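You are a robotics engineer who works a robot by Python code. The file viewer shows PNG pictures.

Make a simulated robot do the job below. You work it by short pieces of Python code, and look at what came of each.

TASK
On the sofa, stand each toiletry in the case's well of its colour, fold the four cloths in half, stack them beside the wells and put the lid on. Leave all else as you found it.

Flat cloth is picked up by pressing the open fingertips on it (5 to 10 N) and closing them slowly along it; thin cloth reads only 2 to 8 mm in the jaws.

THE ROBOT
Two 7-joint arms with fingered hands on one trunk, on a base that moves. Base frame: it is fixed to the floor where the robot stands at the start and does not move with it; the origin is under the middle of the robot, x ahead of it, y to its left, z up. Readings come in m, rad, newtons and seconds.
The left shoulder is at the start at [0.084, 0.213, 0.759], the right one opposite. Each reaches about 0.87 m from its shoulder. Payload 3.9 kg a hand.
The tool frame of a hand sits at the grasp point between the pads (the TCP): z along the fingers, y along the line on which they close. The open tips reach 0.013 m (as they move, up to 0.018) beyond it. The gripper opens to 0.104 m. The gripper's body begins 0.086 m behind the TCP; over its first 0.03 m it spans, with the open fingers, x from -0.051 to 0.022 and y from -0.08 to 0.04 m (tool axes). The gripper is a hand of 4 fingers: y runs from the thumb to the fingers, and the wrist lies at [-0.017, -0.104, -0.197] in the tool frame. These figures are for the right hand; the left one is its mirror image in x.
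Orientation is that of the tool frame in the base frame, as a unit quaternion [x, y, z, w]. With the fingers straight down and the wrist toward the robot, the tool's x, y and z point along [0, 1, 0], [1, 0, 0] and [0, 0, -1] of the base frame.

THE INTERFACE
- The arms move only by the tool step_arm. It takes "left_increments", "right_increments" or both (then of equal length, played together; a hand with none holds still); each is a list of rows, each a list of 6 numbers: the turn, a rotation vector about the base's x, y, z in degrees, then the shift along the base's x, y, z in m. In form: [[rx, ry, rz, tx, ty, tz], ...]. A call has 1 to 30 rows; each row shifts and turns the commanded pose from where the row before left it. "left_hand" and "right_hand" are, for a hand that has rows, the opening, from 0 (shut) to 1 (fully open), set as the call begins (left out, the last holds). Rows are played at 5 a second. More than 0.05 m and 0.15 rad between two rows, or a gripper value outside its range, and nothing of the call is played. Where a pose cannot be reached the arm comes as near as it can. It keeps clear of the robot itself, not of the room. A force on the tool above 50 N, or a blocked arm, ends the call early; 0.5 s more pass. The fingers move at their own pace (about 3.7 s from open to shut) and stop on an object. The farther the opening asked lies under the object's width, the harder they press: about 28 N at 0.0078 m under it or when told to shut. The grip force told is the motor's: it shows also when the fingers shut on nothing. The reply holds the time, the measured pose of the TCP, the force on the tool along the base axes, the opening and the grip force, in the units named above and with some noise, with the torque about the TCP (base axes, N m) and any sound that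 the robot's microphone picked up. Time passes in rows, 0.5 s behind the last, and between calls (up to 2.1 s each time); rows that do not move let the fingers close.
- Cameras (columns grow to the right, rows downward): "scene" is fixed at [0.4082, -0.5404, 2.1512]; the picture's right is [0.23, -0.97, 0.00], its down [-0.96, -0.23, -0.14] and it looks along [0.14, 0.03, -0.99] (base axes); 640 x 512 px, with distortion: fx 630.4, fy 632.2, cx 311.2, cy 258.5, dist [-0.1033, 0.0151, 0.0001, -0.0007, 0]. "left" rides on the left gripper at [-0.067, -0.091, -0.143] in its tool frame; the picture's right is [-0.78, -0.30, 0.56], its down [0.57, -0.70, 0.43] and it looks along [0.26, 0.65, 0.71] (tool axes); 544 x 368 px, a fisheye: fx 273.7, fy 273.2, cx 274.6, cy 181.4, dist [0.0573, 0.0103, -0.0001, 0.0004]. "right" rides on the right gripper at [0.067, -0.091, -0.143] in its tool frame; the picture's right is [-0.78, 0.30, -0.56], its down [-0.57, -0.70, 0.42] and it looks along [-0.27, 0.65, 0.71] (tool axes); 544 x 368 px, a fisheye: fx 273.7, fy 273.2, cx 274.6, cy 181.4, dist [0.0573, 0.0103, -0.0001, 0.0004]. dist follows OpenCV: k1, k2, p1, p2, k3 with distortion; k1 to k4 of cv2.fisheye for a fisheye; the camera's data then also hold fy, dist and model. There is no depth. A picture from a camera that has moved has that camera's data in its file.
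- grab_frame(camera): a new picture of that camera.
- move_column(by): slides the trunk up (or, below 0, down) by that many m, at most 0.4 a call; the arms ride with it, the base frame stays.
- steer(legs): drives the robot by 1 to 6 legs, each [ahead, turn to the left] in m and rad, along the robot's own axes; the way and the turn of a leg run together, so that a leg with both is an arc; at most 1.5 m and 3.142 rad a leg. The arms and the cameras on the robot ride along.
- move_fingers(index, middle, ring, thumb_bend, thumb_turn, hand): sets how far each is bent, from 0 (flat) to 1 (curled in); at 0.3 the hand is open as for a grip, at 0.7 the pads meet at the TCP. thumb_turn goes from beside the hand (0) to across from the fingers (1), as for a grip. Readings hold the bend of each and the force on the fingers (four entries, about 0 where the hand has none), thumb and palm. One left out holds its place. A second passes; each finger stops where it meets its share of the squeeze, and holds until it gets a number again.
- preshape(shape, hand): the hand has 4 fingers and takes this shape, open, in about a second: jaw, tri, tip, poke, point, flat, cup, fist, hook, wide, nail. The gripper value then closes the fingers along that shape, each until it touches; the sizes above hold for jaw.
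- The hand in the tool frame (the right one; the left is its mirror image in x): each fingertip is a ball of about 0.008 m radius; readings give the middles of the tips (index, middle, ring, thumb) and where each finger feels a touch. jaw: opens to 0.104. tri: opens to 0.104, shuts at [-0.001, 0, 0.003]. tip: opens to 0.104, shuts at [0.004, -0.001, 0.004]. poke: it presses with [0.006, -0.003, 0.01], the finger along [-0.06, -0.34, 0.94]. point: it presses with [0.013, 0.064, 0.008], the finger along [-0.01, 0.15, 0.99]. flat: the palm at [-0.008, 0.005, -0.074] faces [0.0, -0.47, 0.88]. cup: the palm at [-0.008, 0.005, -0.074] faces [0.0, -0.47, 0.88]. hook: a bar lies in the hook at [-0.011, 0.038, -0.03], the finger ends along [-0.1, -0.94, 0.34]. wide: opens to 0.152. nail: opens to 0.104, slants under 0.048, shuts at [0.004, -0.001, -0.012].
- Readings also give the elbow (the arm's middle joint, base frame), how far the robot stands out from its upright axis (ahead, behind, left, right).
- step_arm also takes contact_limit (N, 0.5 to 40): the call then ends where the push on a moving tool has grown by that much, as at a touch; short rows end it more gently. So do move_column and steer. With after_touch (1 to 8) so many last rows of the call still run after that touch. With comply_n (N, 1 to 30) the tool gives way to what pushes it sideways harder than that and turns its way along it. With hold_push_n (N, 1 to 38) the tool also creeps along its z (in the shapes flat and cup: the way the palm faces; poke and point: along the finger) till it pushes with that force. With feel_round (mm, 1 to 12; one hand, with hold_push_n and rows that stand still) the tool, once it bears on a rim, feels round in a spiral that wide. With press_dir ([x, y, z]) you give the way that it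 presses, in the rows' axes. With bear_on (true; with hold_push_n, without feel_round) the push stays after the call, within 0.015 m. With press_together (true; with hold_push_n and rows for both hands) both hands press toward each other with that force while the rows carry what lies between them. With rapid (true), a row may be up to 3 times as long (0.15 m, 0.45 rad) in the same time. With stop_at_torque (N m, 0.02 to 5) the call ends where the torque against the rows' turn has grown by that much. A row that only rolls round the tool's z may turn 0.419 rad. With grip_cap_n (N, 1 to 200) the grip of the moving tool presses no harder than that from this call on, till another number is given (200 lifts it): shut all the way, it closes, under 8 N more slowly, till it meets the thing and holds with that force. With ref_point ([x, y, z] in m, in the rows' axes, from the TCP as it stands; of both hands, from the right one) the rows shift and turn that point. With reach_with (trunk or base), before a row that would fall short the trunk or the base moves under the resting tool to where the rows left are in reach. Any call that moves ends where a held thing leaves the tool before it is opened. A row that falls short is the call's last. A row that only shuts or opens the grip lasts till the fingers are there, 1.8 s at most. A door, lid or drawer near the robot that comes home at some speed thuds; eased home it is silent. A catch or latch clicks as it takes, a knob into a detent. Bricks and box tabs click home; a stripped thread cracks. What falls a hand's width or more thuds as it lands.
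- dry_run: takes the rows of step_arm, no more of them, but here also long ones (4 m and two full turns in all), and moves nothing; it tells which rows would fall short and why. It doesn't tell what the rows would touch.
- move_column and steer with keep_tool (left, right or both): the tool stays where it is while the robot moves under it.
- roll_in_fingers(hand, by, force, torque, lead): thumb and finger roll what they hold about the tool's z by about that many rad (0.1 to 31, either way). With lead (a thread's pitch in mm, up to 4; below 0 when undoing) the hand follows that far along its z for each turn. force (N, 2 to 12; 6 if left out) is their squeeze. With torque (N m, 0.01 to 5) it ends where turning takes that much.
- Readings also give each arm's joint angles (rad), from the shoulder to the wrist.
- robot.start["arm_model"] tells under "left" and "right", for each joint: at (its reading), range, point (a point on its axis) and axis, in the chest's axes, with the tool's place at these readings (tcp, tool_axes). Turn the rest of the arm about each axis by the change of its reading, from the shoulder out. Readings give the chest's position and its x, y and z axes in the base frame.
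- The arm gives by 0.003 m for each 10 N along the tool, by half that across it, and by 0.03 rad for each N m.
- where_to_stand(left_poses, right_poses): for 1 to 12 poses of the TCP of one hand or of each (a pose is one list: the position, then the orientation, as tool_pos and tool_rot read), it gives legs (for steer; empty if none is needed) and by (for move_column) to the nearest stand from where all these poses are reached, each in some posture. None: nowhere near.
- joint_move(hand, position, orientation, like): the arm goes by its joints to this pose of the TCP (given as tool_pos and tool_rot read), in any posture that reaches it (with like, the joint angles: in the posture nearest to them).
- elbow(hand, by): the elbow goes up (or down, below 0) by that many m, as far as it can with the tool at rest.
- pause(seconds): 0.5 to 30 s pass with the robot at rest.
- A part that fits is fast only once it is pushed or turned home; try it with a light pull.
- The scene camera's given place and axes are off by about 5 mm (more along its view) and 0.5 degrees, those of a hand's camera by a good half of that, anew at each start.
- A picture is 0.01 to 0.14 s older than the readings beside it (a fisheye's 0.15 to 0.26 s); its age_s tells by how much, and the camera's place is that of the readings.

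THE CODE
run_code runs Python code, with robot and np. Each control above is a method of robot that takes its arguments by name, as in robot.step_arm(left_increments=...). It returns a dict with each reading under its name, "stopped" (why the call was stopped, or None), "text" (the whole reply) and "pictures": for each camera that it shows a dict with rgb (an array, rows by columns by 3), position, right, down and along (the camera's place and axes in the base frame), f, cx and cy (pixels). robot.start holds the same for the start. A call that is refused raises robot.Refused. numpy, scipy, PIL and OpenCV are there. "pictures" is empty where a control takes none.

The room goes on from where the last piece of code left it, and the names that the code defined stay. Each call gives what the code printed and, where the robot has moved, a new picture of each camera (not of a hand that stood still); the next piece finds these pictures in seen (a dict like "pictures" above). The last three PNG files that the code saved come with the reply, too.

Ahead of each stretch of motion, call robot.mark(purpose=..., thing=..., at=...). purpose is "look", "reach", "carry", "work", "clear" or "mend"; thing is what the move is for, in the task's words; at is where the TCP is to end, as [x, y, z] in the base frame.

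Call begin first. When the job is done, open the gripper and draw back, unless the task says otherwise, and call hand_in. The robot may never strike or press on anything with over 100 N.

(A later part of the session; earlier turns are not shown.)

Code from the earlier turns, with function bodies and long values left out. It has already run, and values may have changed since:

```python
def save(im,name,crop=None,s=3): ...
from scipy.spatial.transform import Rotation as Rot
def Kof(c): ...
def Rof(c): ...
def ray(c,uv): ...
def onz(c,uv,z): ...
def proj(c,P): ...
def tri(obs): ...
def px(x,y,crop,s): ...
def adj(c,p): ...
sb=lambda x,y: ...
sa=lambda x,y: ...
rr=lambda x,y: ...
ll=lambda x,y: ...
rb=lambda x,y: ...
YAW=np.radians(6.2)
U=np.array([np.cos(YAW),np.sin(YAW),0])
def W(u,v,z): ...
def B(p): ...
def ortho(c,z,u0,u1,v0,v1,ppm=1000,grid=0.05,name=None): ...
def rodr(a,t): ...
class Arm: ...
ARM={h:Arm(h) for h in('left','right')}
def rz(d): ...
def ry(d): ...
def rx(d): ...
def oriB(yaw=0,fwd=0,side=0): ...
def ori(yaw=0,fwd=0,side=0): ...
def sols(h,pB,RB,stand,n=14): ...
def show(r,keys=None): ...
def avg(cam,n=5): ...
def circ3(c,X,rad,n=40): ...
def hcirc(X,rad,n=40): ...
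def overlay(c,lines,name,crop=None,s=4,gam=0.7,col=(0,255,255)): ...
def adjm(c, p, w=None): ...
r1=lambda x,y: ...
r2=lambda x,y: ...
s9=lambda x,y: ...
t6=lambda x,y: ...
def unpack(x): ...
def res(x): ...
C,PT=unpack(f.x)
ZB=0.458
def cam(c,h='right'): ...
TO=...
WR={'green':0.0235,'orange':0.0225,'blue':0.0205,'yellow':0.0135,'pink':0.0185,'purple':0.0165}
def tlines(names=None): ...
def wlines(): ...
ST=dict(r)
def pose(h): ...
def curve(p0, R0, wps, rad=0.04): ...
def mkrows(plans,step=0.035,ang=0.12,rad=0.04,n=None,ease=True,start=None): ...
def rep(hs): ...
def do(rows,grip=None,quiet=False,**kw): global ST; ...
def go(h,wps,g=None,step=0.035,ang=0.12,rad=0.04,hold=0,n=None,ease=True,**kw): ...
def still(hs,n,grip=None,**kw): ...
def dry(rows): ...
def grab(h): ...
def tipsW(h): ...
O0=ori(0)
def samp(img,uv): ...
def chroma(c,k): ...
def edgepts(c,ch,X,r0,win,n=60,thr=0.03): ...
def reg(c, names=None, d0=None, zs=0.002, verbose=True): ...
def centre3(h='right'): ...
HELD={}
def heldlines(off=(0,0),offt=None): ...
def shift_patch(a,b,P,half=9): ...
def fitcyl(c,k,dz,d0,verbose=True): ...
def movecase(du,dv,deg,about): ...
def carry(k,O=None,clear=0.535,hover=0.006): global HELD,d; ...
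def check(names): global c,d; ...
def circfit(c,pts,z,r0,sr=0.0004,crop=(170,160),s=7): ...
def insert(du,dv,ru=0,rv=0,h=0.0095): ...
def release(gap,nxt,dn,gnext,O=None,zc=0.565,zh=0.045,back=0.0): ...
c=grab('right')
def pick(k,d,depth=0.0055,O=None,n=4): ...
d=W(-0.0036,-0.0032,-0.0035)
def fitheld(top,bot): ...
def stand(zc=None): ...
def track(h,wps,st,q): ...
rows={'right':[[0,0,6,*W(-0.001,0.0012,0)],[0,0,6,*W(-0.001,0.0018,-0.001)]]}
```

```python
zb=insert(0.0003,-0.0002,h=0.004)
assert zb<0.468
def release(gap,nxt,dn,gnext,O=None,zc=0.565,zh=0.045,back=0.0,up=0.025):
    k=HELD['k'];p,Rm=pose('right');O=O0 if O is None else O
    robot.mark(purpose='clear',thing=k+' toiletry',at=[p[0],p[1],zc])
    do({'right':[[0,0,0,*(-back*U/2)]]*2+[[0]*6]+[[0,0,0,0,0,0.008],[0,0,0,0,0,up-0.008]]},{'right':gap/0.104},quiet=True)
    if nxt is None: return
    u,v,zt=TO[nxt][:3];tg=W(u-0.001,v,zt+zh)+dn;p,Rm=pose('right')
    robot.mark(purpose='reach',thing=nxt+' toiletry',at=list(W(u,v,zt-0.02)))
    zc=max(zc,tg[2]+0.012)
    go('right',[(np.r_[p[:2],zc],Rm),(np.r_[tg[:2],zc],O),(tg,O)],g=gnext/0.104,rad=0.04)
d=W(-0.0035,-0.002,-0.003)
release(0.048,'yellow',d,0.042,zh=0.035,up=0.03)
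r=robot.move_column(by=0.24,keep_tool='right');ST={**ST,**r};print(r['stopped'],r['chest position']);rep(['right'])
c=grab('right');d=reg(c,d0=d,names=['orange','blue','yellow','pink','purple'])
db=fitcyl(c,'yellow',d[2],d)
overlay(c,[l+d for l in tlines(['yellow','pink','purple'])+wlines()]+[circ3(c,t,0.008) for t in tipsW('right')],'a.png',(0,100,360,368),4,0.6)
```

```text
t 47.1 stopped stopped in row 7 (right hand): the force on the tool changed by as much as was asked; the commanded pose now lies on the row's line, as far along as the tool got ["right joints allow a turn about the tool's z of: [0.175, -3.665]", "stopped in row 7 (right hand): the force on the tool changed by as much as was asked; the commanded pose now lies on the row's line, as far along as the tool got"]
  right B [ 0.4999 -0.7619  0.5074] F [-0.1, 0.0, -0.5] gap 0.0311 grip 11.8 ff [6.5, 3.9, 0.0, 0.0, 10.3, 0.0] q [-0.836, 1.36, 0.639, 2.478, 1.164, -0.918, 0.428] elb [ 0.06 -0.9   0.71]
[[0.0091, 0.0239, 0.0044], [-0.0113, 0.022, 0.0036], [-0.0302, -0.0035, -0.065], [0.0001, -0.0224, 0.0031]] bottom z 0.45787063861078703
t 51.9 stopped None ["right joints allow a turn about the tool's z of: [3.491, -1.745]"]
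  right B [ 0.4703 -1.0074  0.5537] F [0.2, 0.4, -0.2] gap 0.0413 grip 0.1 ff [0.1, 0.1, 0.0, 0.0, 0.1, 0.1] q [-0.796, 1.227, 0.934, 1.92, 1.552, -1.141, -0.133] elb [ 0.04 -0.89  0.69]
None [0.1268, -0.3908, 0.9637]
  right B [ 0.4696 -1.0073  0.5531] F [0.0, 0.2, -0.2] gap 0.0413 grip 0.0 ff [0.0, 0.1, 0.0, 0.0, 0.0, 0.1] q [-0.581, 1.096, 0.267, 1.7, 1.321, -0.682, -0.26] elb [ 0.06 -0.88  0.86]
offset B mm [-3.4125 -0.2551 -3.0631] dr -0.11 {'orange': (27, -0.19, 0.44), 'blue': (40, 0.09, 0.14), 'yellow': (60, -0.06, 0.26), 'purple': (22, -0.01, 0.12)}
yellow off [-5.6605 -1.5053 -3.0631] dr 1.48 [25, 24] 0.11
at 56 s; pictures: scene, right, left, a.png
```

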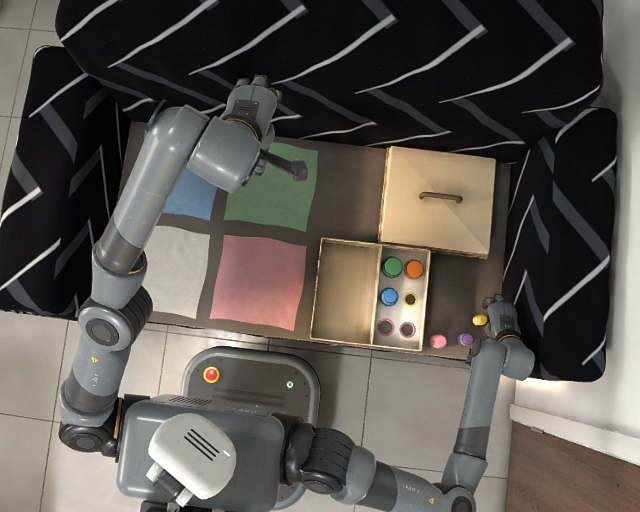

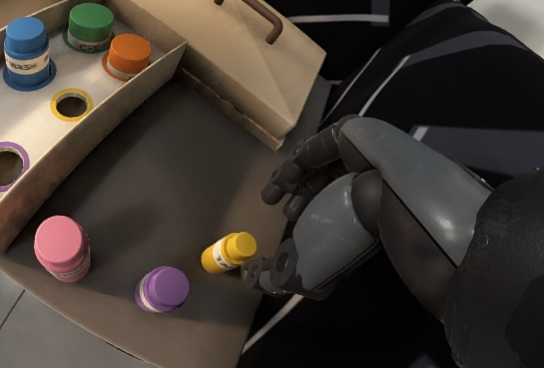

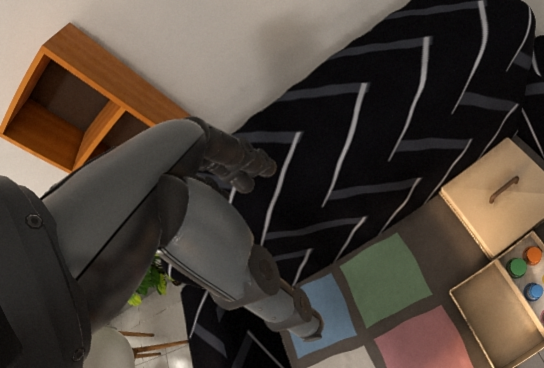

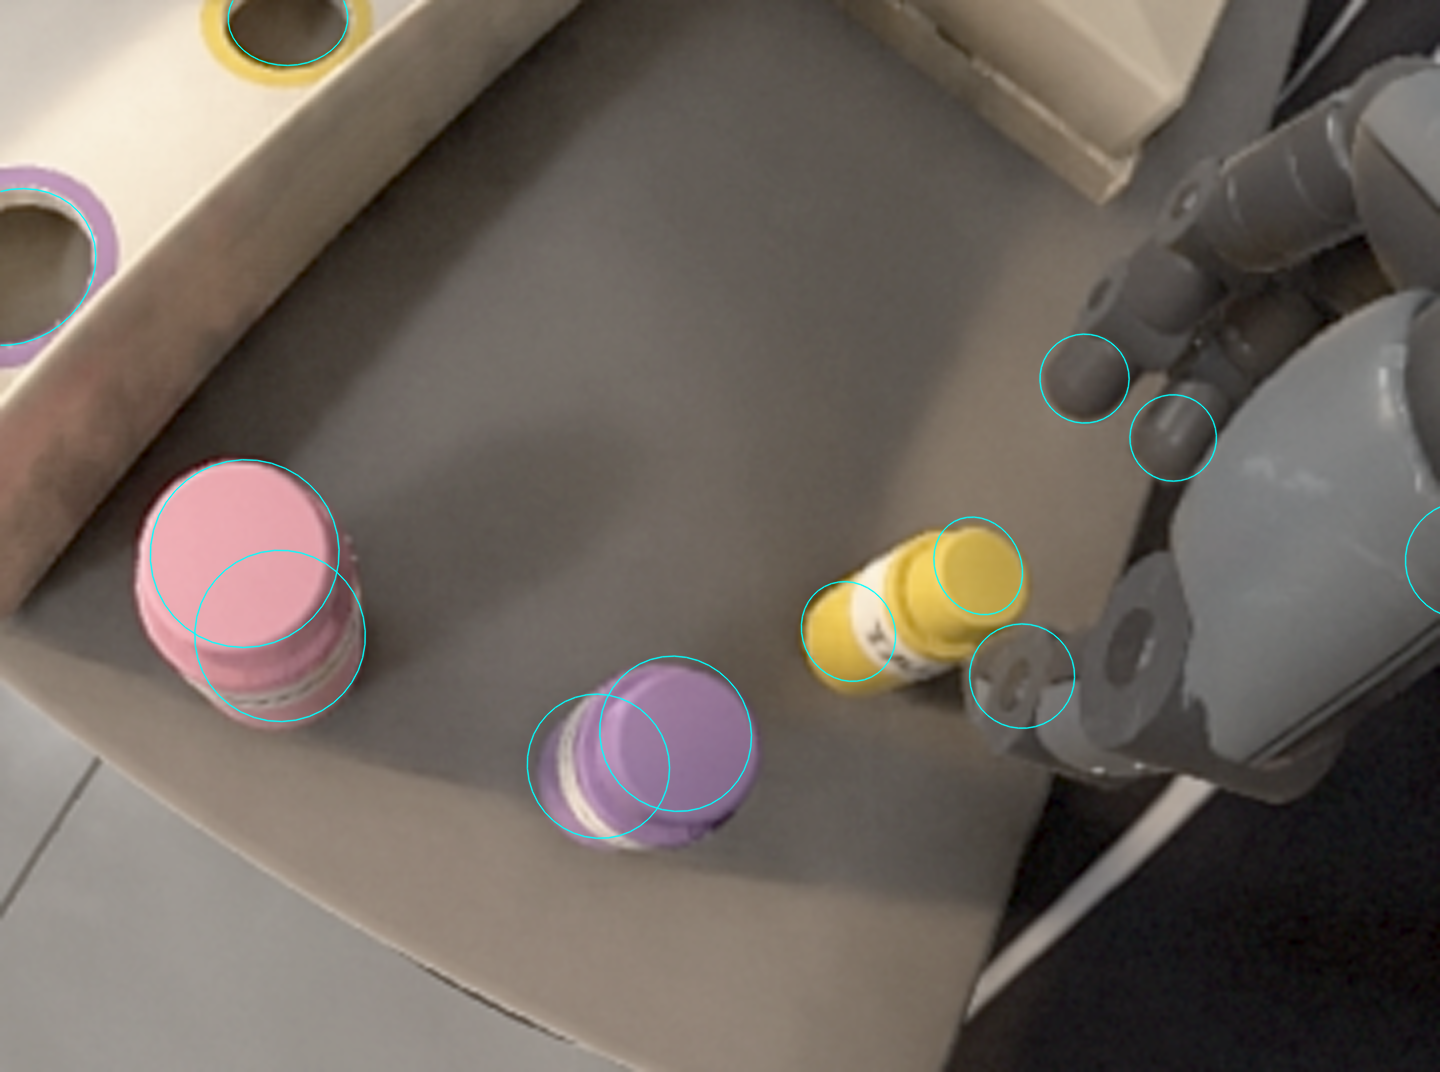

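```python
TO['yellow'][3:]=[0.013,0.0098];WR['yellow']=0.0145
d=W(-0.0056,-0.0015,-0.003);DW=W(-0.002,-0.001,-0.001)
pick('yellow',d,0.0185,n=5)
assert ST['right_finger_gap']>0.014 and ST['right_gripper_force']>6
def carry(k,O=None,clear=0.535,hover=0.006,ce=(0,0.003,0)):
    global HELD,d
    p,Rm=pose('right');O=Rm if O is None else O;hb=p[2]-(ZB+d[2]);ce=np.array(ce);HELD=dict(k=k,hb=hb,O=O);d=DW.copy()
    tg=PT['w'+k]+d-O@ce;tg[2]=PT['w'+k][2]+d[2]+hover+hb
    robot.mark(purpose='carry',thing=k+' toiletry',at=[tg[0],tg[1],p[2]+0.005])
    zc=clear+hb+0.008
    go('right',[(np.r_[p[:2],zc],Rm),(np.r_[tg[:2],zc],O),(tg,O)],rad=0.03,step=0.03)
carry('yellow',O0,clear=0.54)
e=check(['green','blue','yellow','pink','purple'])
```

```text
t 59.1 stopped None ["right joints allow a turn about the tool's z of: [3.491, -1.571]"]
  right B [ 0.4667 -1.0062  0.5009] F [0.2, 0.0, 0.0] gap 0.0178 grip 7.9 ff [5.3, 2.3, 0.0, 0.0, 7.7, 0.1] q [-0.49, 1.033, 0.148, 1.588, 1.302, -0.62, -0.337] elb [ 0.07 -0.87  0.83]
[[0.0084, 0.0166, 0.0037], [-0.0106, 0.0146, 0.0024], [-0.0309, -0.0059, -0.0643], [-0.0001, -0.0199, 0.0028]] (array([ 0.0006, -0.0008,  0.    ]), np.float64(0.019083792494748408))
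t 62.0 stopped None ["right joints allow a turn about the tool's z of: [4.014, -3.665]"]
  right B [ 0.5004 -0.8187  0.5334] F [0.0, 0.3, -0.6] gap 0.017 grip 8.6 ff [5.6, 2.4, 0.0, 0.0, 7.9, 0.1] q [-0.524, 0.904, -0.033, 2.073, 0.569, -0.756, 0.375] elb [ 0.05 -0.85  0.8 ]
offset B mm [-3.1997  0.8982 -1.9777] dr 0.09 {'green': (39, -0.05, 0.39), 'blue': (41, -0.03, 0.11), 'yellow': (41, 0.01, 0.11), 'pink': (60, 0.02, 0.15), 'purple': (47, -0.02, 0.09)}
bottom-well mm [-2.3283 -1.4405  7.0244] [[0.0083, 0.0165, 0.0049], [-0.0106, 0.0146, 0.0024], [-0.0299, -0.004, -0.0645], [-0.0001, -0.0199, 0.0028]]
at 62 s; pictures: scene, right, a.png, b.png
```

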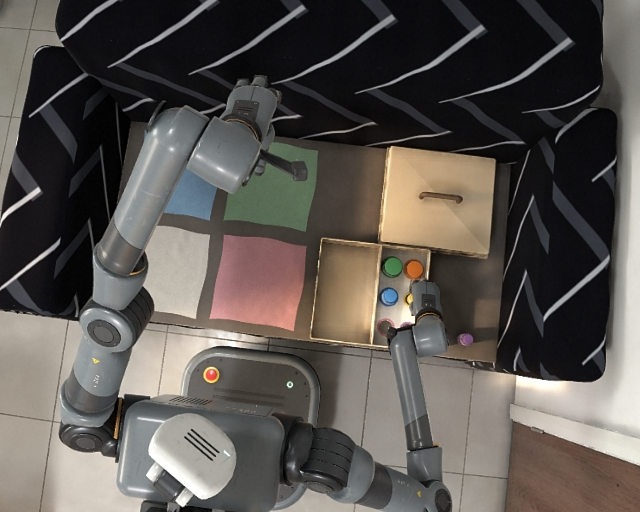

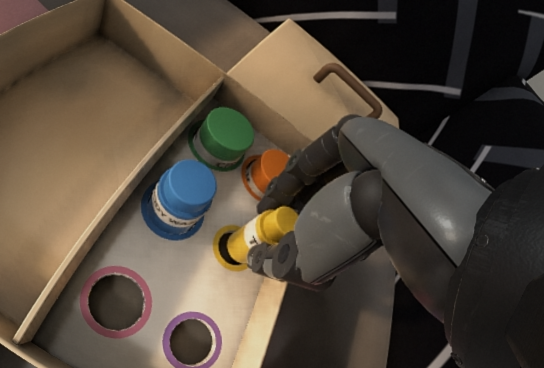

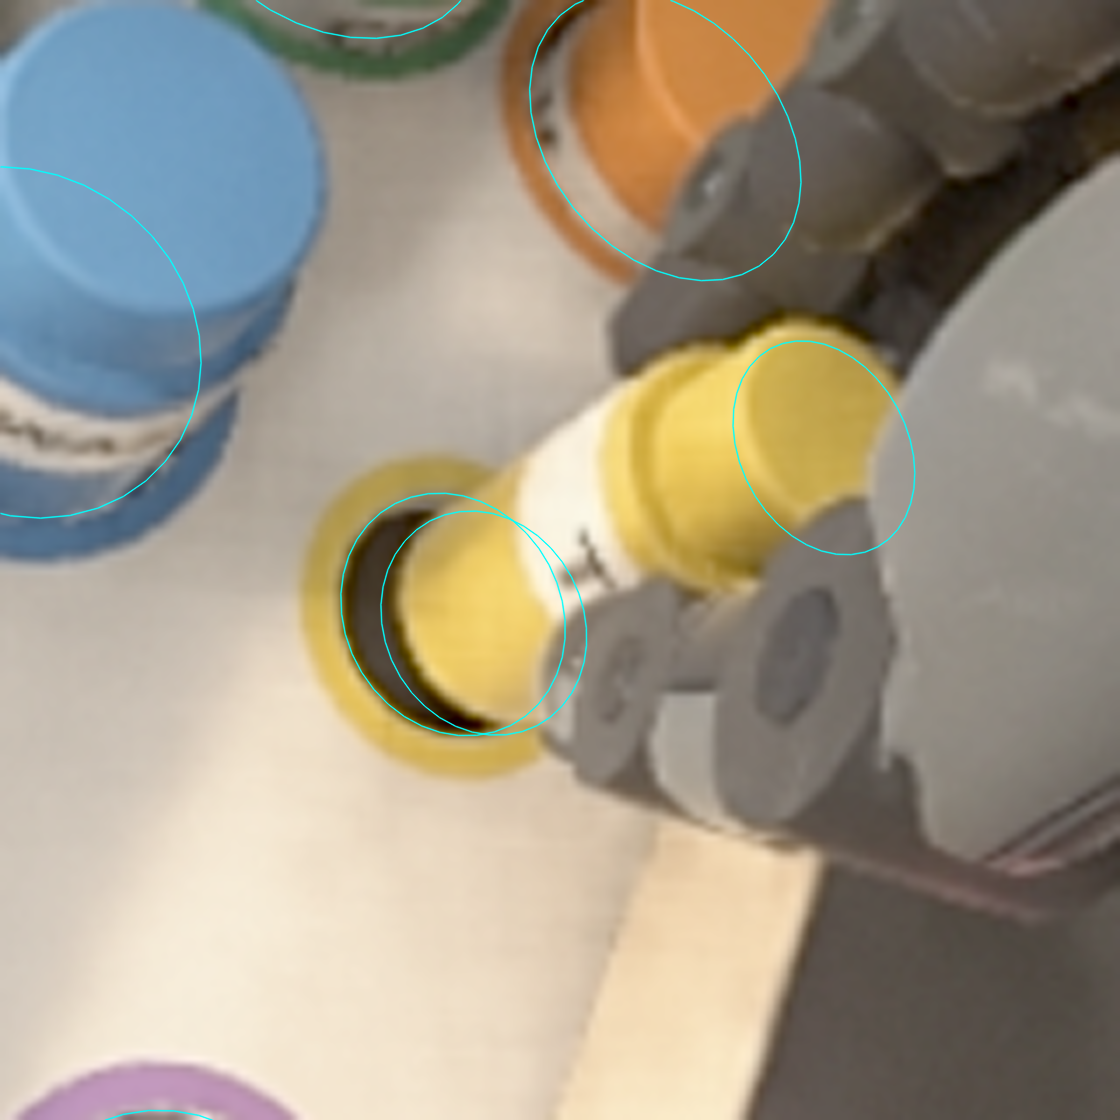

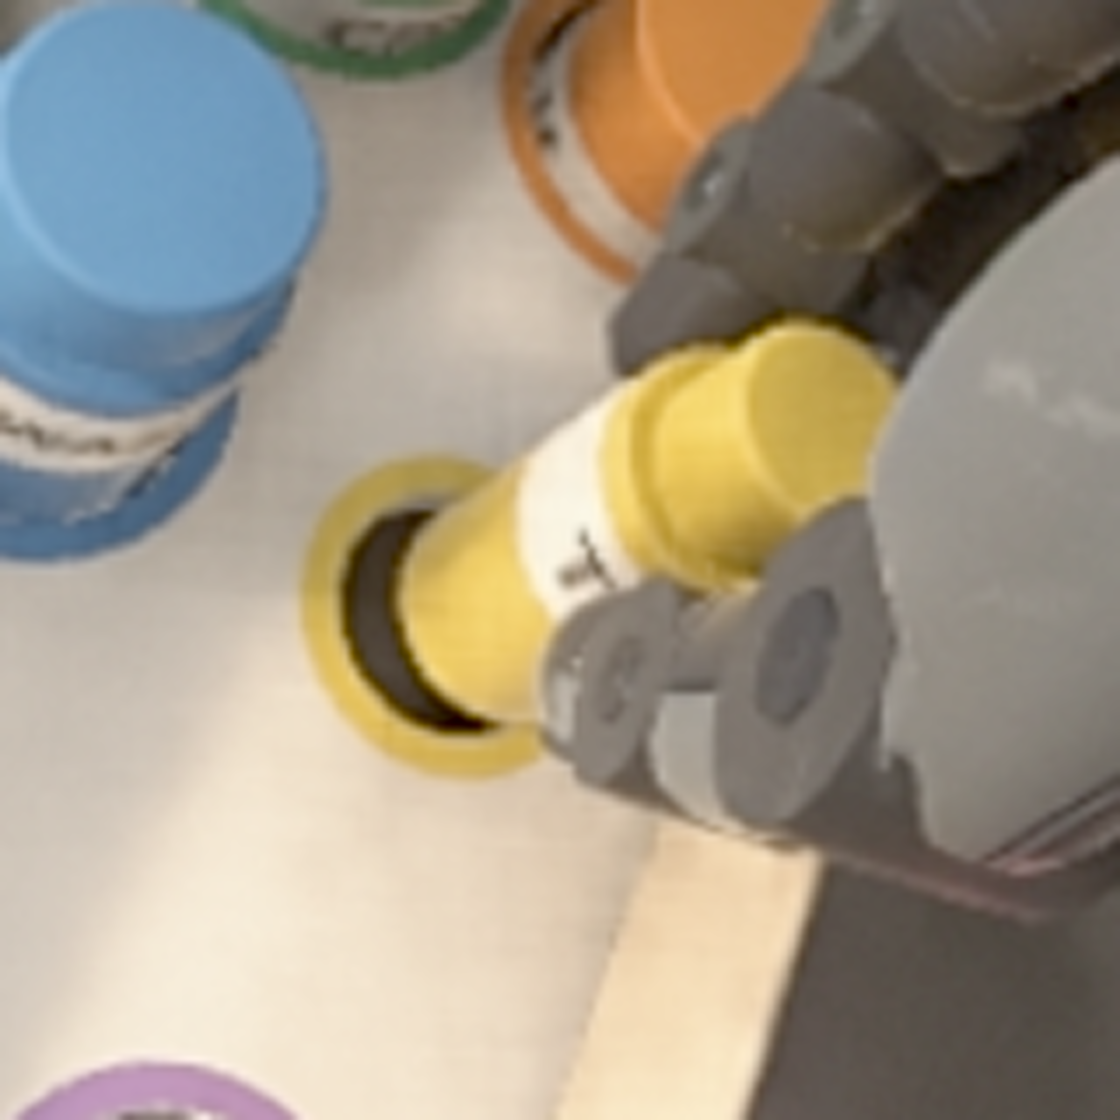

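```python
fitheld([(760,336),(800,320),(845,332),(880,360),(900,385),(742,380),(742,430),(760,475),(795,515)],[(418,535),(400,570),(396,605),(406,645),(432,688),(465,712),(497,724)])
```

```text
-0.002 top [ 1.3 -2.2 69. ] 10.0 0.12 bot [ 0.5 -3.1  5. ] 12.9 0.07 tcp [-1.5 -1.9 52.9]
0 top [-0.3 -1.2 71. ] 9.8 0.12 bot [-0.5 -2.5  7. ] 12.8 0.07 tcp [-1.5 -1.9 52.9]
0.002 top [-1.8 -0.2 73. ] 9.7 0.12 bot [-1.5 -1.8  9. ] 12.7 0.06 tcp [-1.5 -1.9 52.9]
at 62 s; pictures: none, as the robot has not moved
```

```python
zb=insert(0.0009,0.0021,h=0.007)
assert zb<0.468
d=W(-0.004,0.0,-0.003)
release(0.036,'pink',d,0.052,zh=0.03,up=0.03)
c=grab('right');d=reg(c,d0=d,names=['orange','blue','yellow','pink','purple'])
db=fitcyl(c,'pink',d[2],d)
overlay(c,[l+d for l in tlines(['pink','purple'])+wlines()]+[circ3(c,t,0.008) for t in tipsW('right')],'a.png',(20,60,380,350),4,0.6)
```

```text
t 64.2 stopped stopped in row 8 (right hand): the force on the tool changed by as much as was asked; the commanded pose now lies on the row's line, as far along as the tool got ["right joints allow a turn about the tool's z of: [3.84, -3.665]", "stopped in row 8 (right hand): the force on the tool changed by as much as was asked; the commanded pose now lies on the row's line, as far along as the tool got"]
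  right B [ 0.5013 -0.8159  0.5045] F [0.4, 0.2, 0.3] gap 0.0173 grip 10.5 ff [6.6, 3.1, 0.0, 0.0, 9.2, 0.1] q [-0.489, 0.859, -0.091, 1.997, 0.525, -0.71, 0.36] elb [ 0.06 -0.84  0.79]
[[0.0079, 0.0159, 0.0038], [-0.0106, 0.0146, 0.0024], [-0.0299, -0.004, -0.0645], [-0.0001, -0.0199, 0.0028]] bottom z 0.46057768587131404
t 68.4 stopped None ["right joints allow a turn about the tool's z of: [4.363, -0.175]"]
  right B [ 0.399  -0.9013  0.552 ] F [0.1, 0.1, -0.1] gap 0.0497 grip 0.1 ff [0.0, 0.0, 0.0, 0.1, 0.1, 0.0] q [-0.958, 0.99, 0.288, 2.135, 0.915, -0.55, 0.105] elb [-0.02 -0.85  0.89]
offset B mm [-3.6087  0.131  -1.5417] dr -0.07 {'orange': (35, 0.21, 0.62), 'blue': (38, -0.02, 0.15), 'yellow': (42, 0.05, 0.21), 'pink': (60, 0.03, 0.18), 'purple': (60, -0.09, 0.15)}
pink off [-3.9433 -0.37   -1.5417] dr 1.02 [25] 0.08
at 68 s; pictures: scene, right, a.png
```

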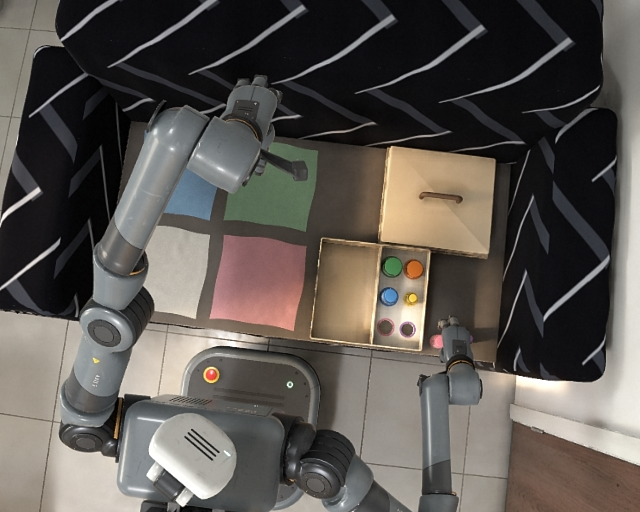

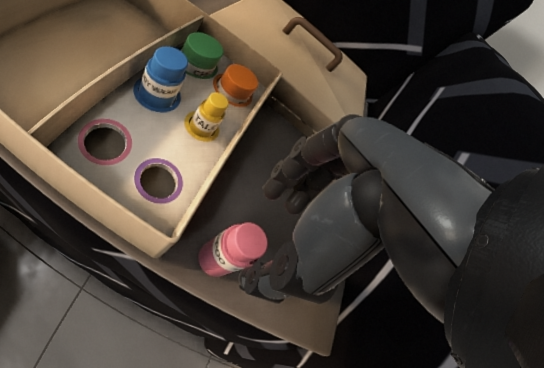

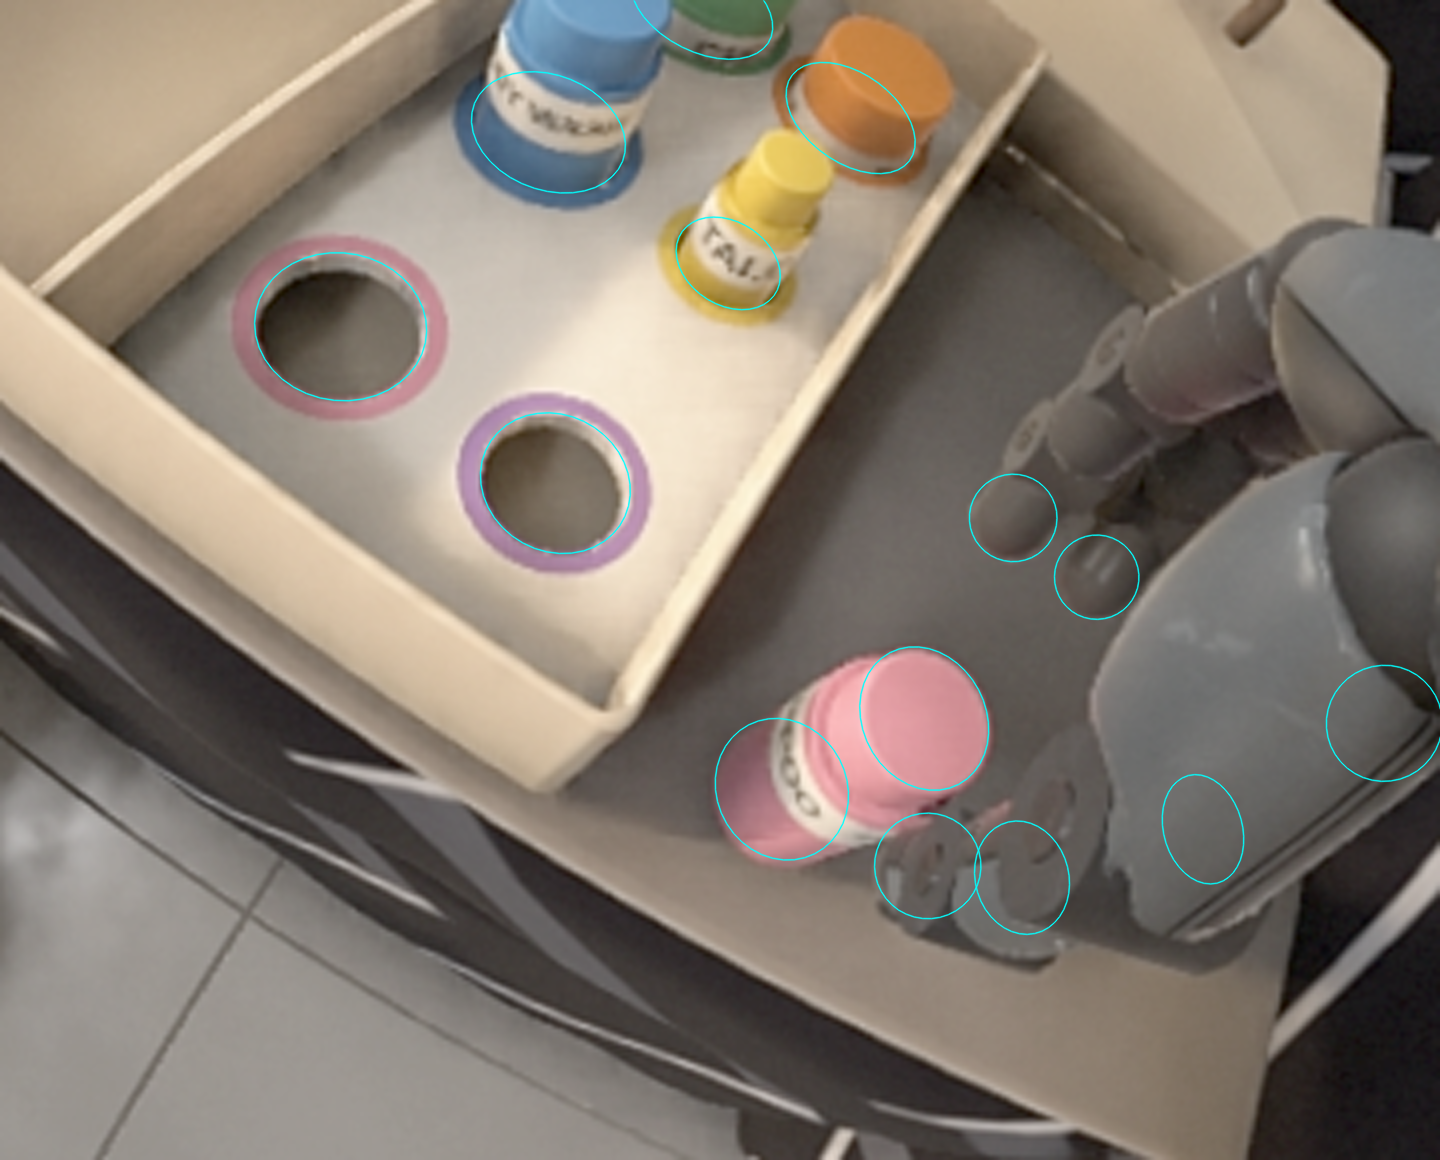

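```python
d=W(-0.0041,-0.0003,-0.002);DW=W(-0.0025,0.001,-0.001)
pick('pink',d,0.0185,n=5)
assert ST['right_finger_gap']>0.022 and ST['right_gripper_force']>6
carry('pink',ori(5),clear=0.535,ce=(-0.0005,0.0028,0))
e=check(['green','blue','yellow','pink','purple'])
```

```text
t 71.3 stopped None ["right joints allow a turn about the tool's z of: [4.363, -0.175]"]
  right B [ 0.3999 -0.9012  0.5045] F [-0.1, 0.3, 0.4] gap 0.0278 grip 8.3 ff [5.1, 1.8, 0.1, 0.0, 6.7, 0.1] q [-0.848, 0.941, 0.15, 2.018, 0.843, -0.503, 0.086] elb [-0.01 -0.84  0.86]
[[0.0089, 0.023, 0.0035], [-0.0114, 0.0197, 0.003], [-0.0302, -0.0059, -0.0629], [-0.0007, -0.0212, 0.0025]] (array([0.002 , 0.0014, 0.    ]), np.float64(0.0227171069406667))
t 73.7 stopped None ["right joints allow a turn about the tool's z of: [1.222, -4.014]"]
  right B [ 0.4189 -0.7586  0.5357] F [0.0, -0.1, -0.7] gap 0.0281 grip 8.4 ff [6.0, 2.0, 0.1, 0.0, 7.6, 0.0] q [-0.789, 0.728, -0.019, 2.318, 0.428, -0.766, 0.255] elb [-0.02 -0.8   0.81]
offset B mm [-2.5265  2.5576 -2.7803] dr 0.0 {'green': (18, -0.31, 0.74), 'blue': (21, -0.1, 0.19), 'pink': (36, 0.23, 0.25), 'purple': (27, -0.14, 0.19)}
bottom-well mm [-1.5929  1.9043  7.5392] [[0.0089, 0.023, 0.0035], [-0.0114, 0.0197, 0.003], [-0.0297, -0.0038, -0.0644], [0.0003, -0.0219, 0.0018]]
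at 74 s; pictures: scene, right, a.png, b.png
```

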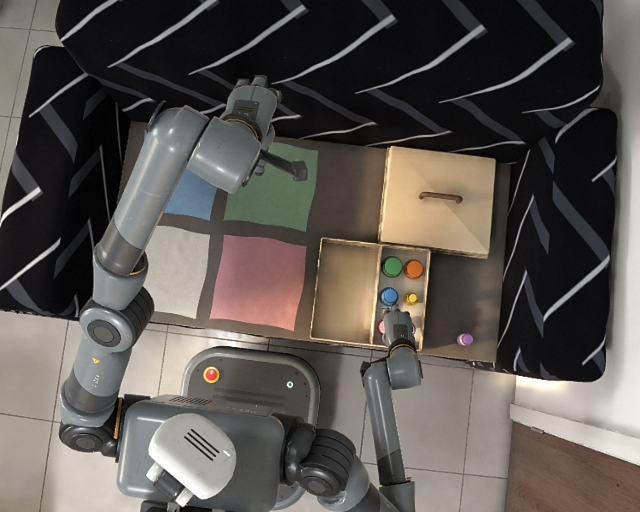

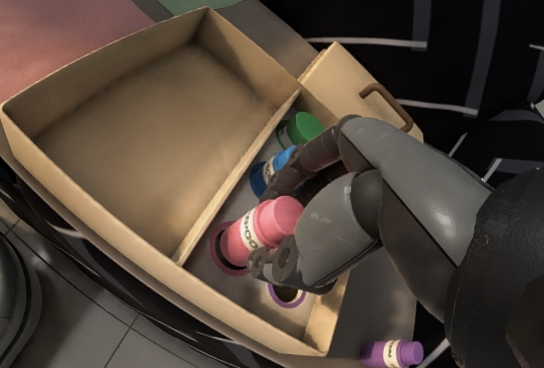

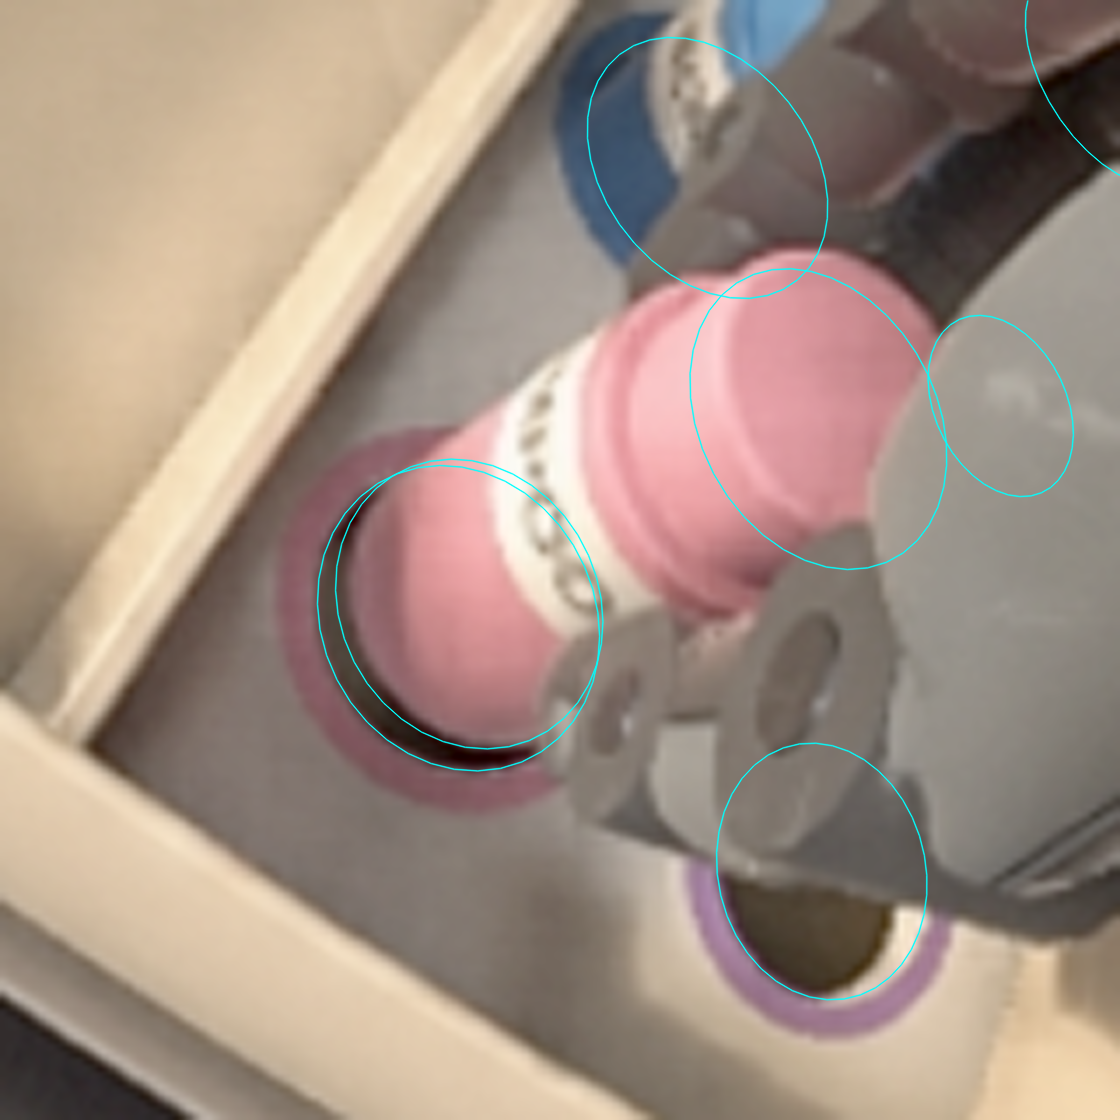

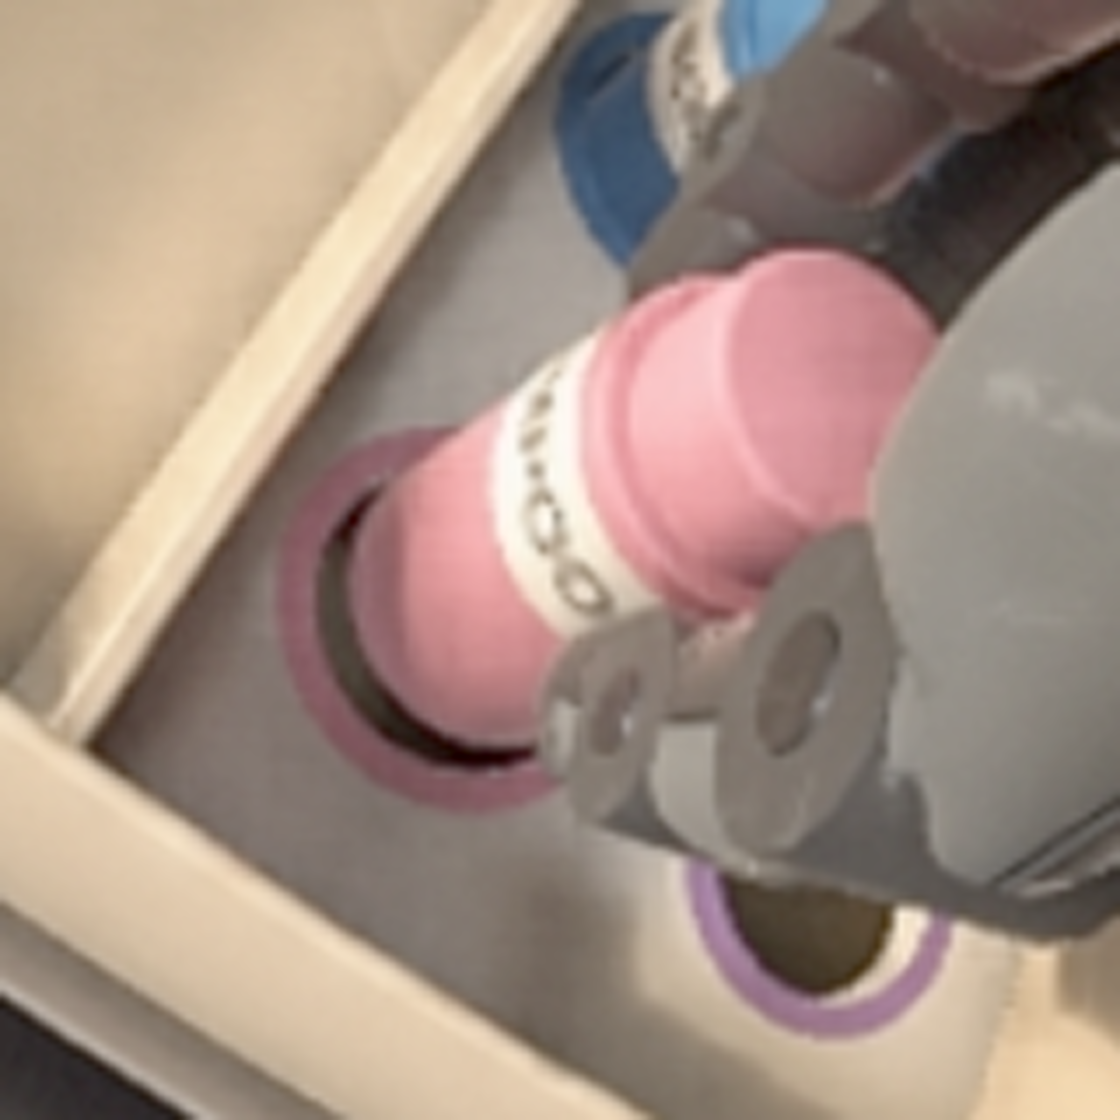

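```python
top=[(745,268),(785,247),(830,249),(880,272),(935,328),(724,330),(726,390),(750,455),(800,512)];bot=[(380,495),(357,540),(352,590),(365,645),(395,695),(440,732),(490,747),(530,744)]
fitheld(top,bot)
p,Rm=pose('right');X,_,_=circfit(c,bot,p[2]-HELD['hb']+0.0007,TO['pink'][3]-0.0005);e=B(X-PT['wpink']-d);print(e)
assert np.abs(e[:2]).max()<0.003
zb=insert(-e[0],-e[1],h=0.0075)
assert zb<0.468
d=W(-0.005,-0.001,-0.002)
release(0.042,'purple',d,0.048,zh=0.03,up=0.03,back=-0.001)
c=grab('right');d=reg(c,d0=d,names=['blue','yellow','pink','purple'])
db=fitcyl(c,'purple',d[2],d)
overlay(c,[l+d for l in tlines(['purple'])+wlines()]+[circ3(c,t,0.008) for t in tipsW('right')],'a.png',(0,40,360,330),4,0.6)
```

```text
-0.002 top [ 4.2  0.1 72.5] 13.8 0.21 bot [ 1.  -0.3  5.5] 17.4 0.09 tcp [-2.4 -0.2 56. ]
0 top [ 2.5  0.9 74.5] 13.6 0.2 bot [-0.   0.3  7.5] 17.2 0.08 tcp [-2.4 -0.2 56. ]
0.002 top [ 0.9  1.8 76.5] 13.3 0.2 bot [-1.   0.9  9.5] 17.1 0.07 tcp [-2.4 -0.2 56. ]
[-0.0004  0.0005  0.0082]
t 75.9 stopped stopped in row 8 (right hand): the force on the tool changed by as much as was asked; the commanded pose now lies on the row's line, as far along as the tool got ["right joints allow a turn about the tool's z of: [1.047, -4.014]", "stopped in row 8 (right hand): the force on the tool changed by as much as was asked; the commanded pose now lies on the row's line, as far along as the tool got"]
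  right B [ 0.4188 -0.7594  0.5084] F [0.3, 0.0, -0.1] gap 0.0262 grip 10.4 ff [6.0, 2.9, 0.1, 0.0, 7.9, 0.0] q [-0.759, 0.7, -0.065, 2.238, 0.4, -0.717, 0.236] elb [-0.02 -0.79  0.8 ]
[[0.0089, 0.023, 0.0035], [-0.0114, 0.0197, 0.003], [-0.0297, -0.0038, -0.0644], [-0.0017, -0.0219, 0.003]] bottom z 0.4626802980515617
t 80.4 stopped None ["right joints allow a turn about the tool's z of: [4.189, -3.142]"]
  right B [ 0.4123 -0.9709  0.5542] F [0.0, 0.3, 0.1] gap 0.0456 grip 0.0 ff [0.0, 0.0, 0.0, 0.0, 0.0, 0.1] q [-0.859, 1.054, 0.363, 1.922, 1.271, -0.592, -0.201] elb [ 0.   -0.87  0.88]
offset B mm [-2.3662 -1.3559 -2.6065] dr -0.04 {'blue': (39, 0.14, 0.23), 'yellow': (42, 0.01, 0.13), 'pink': (40, 0.04, 0.2), 'purple': (60, -0.05, 0.16)}
purple off [-4.3508 -3.5944 -2.6065] dr 0.06 [28, 25] 0.14
at 80 s; pictures: scene, right, a.png
```

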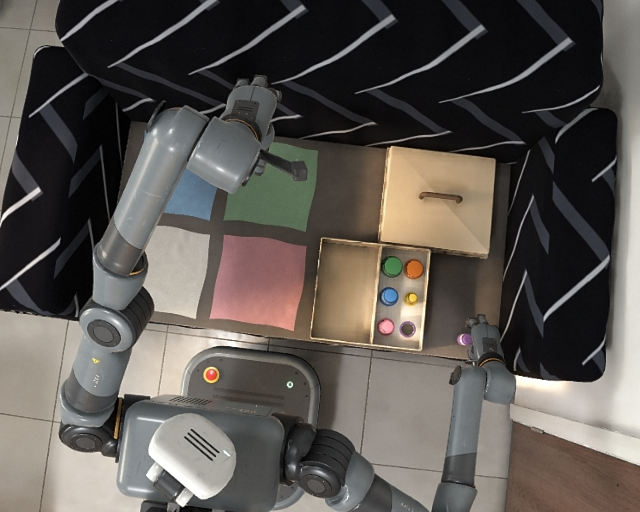

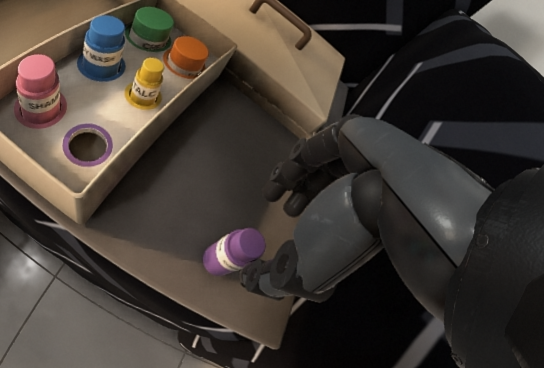

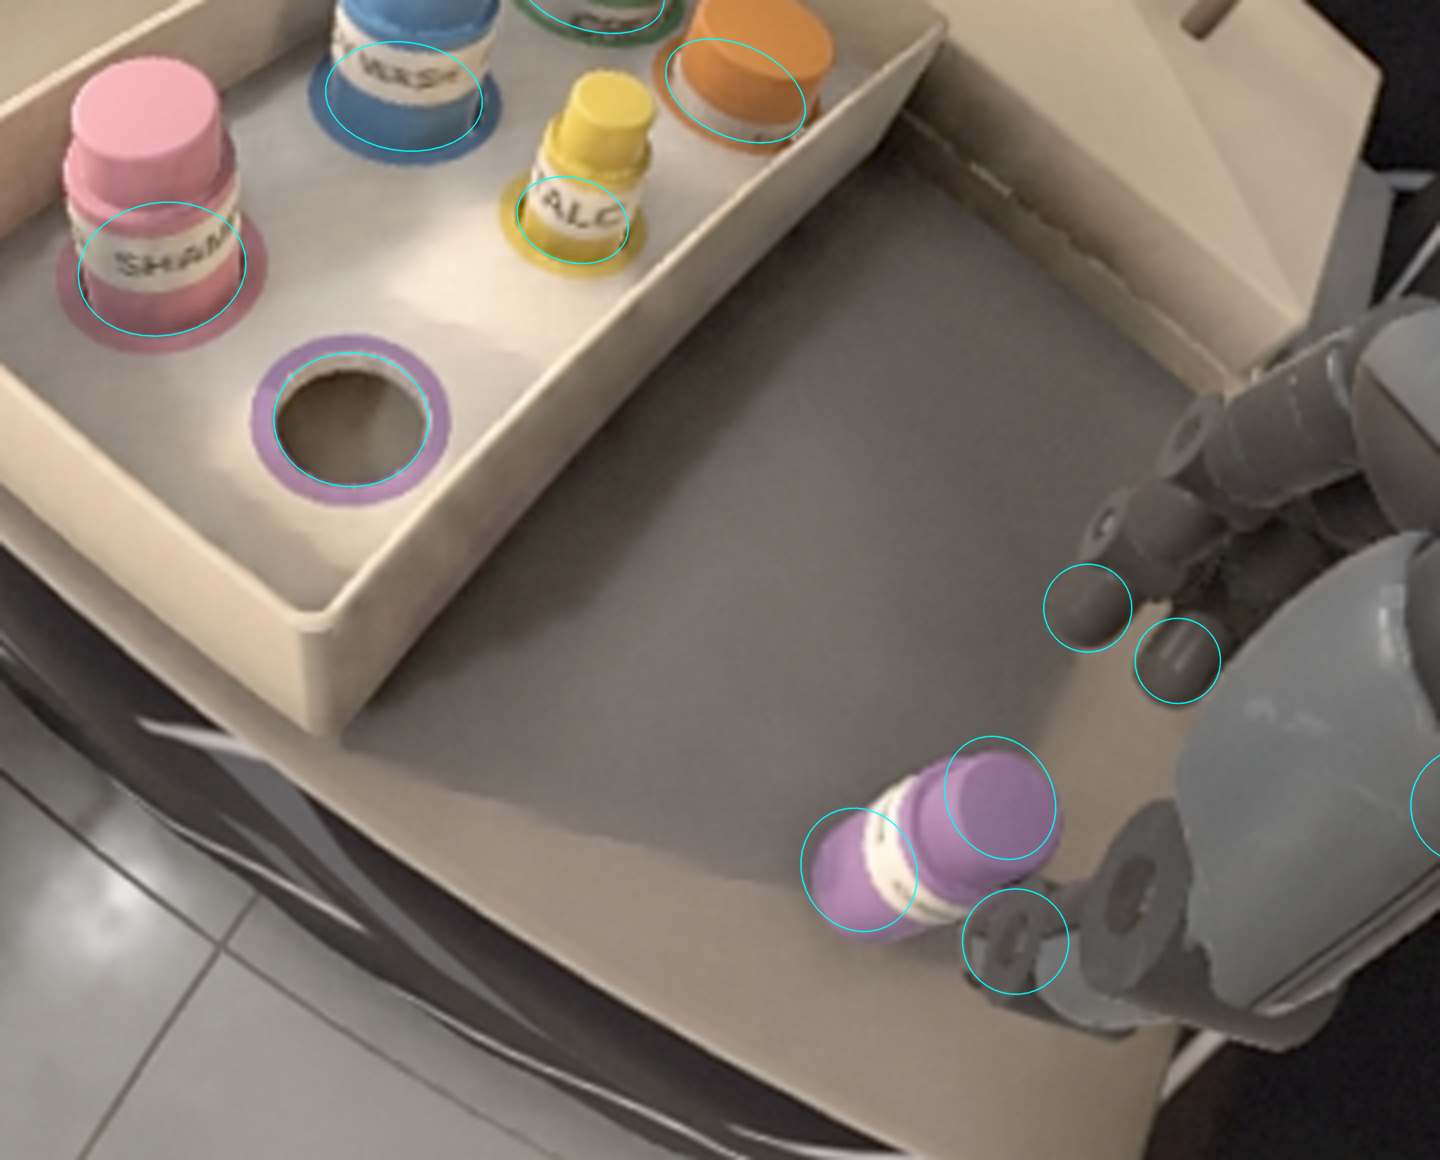

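```python
d=W(-0.0044,-0.0033,-0.0025);DW=W(-0.0025,0.0015,-0.002)
pick('purple',d,0.0185,n=5)
assert ST['right_finger_gap']>0.018 and ST['right_gripper_force']>6
carry('purple',ori(5),clear=0.535,ce=(0,0.002,0))
e=check(['blue','yellow','pink','purple'])
```

```text
t 83.4 stopped None ["right joints allow a turn about the tool's z of: [4.014, -2.967]"]
  right B [ 0.412  -0.9718  0.5038] F [-0.1, 0.1, -0.1] gap 0.0251 grip 8.4 ff [4.3, 2.1, 0.0, 0.1, 6.2, 0.0] q [-0.75, 1.016, 0.218, 1.81, 1.225, -0.527, -0.237] elb [ 0.02 -0.86  0.86]
[[0.0091, 0.0194, 0.0044], [-0.0113, 0.018, 0.0039], [-0.0296, -0.0044, -0.0639], [0.0008, -0.0199, 0.0027]] (array([0.0001, 0.0008, 0.    ]), np.float64(0.020678665710689634))
t 86.0 stopped None ["right joints allow a turn about the tool's z of: [2.269, -3.665]"]
  right B [ 0.4196 -0.817   0.5342] F [0.0, 0.3, -0.7] gap 0.0246 grip 8.9 ff [4.3, 2.2, 0.1, 0.0, 6.2, 0.1] q [-0.81, 0.815, 0.106, 2.229, 0.646, -0.695, 0.145] elb [-0.02 -0.82  0.83]
offset B mm [-2.6997  1.1471 -4.6062] dr -0.08 {'blue': (39, 0.02, 0.14), 'yellow': (30, -0.09, 0.34), 'pink': (42, 0.06, 0.14), 'purple': (38, -0.02, 0.09)}
bottom-well mm [-1.601   0.8045  8.0514] [[0.0091, 0.0194, 0.0044], [-0.0113, 0.018, 0.0039], [-0.0296, -0.0044, -0.0639], [0.0008, -0.0199, 0.0027]]
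at 86 s; pictures: scene, right, a.png, b.png
```

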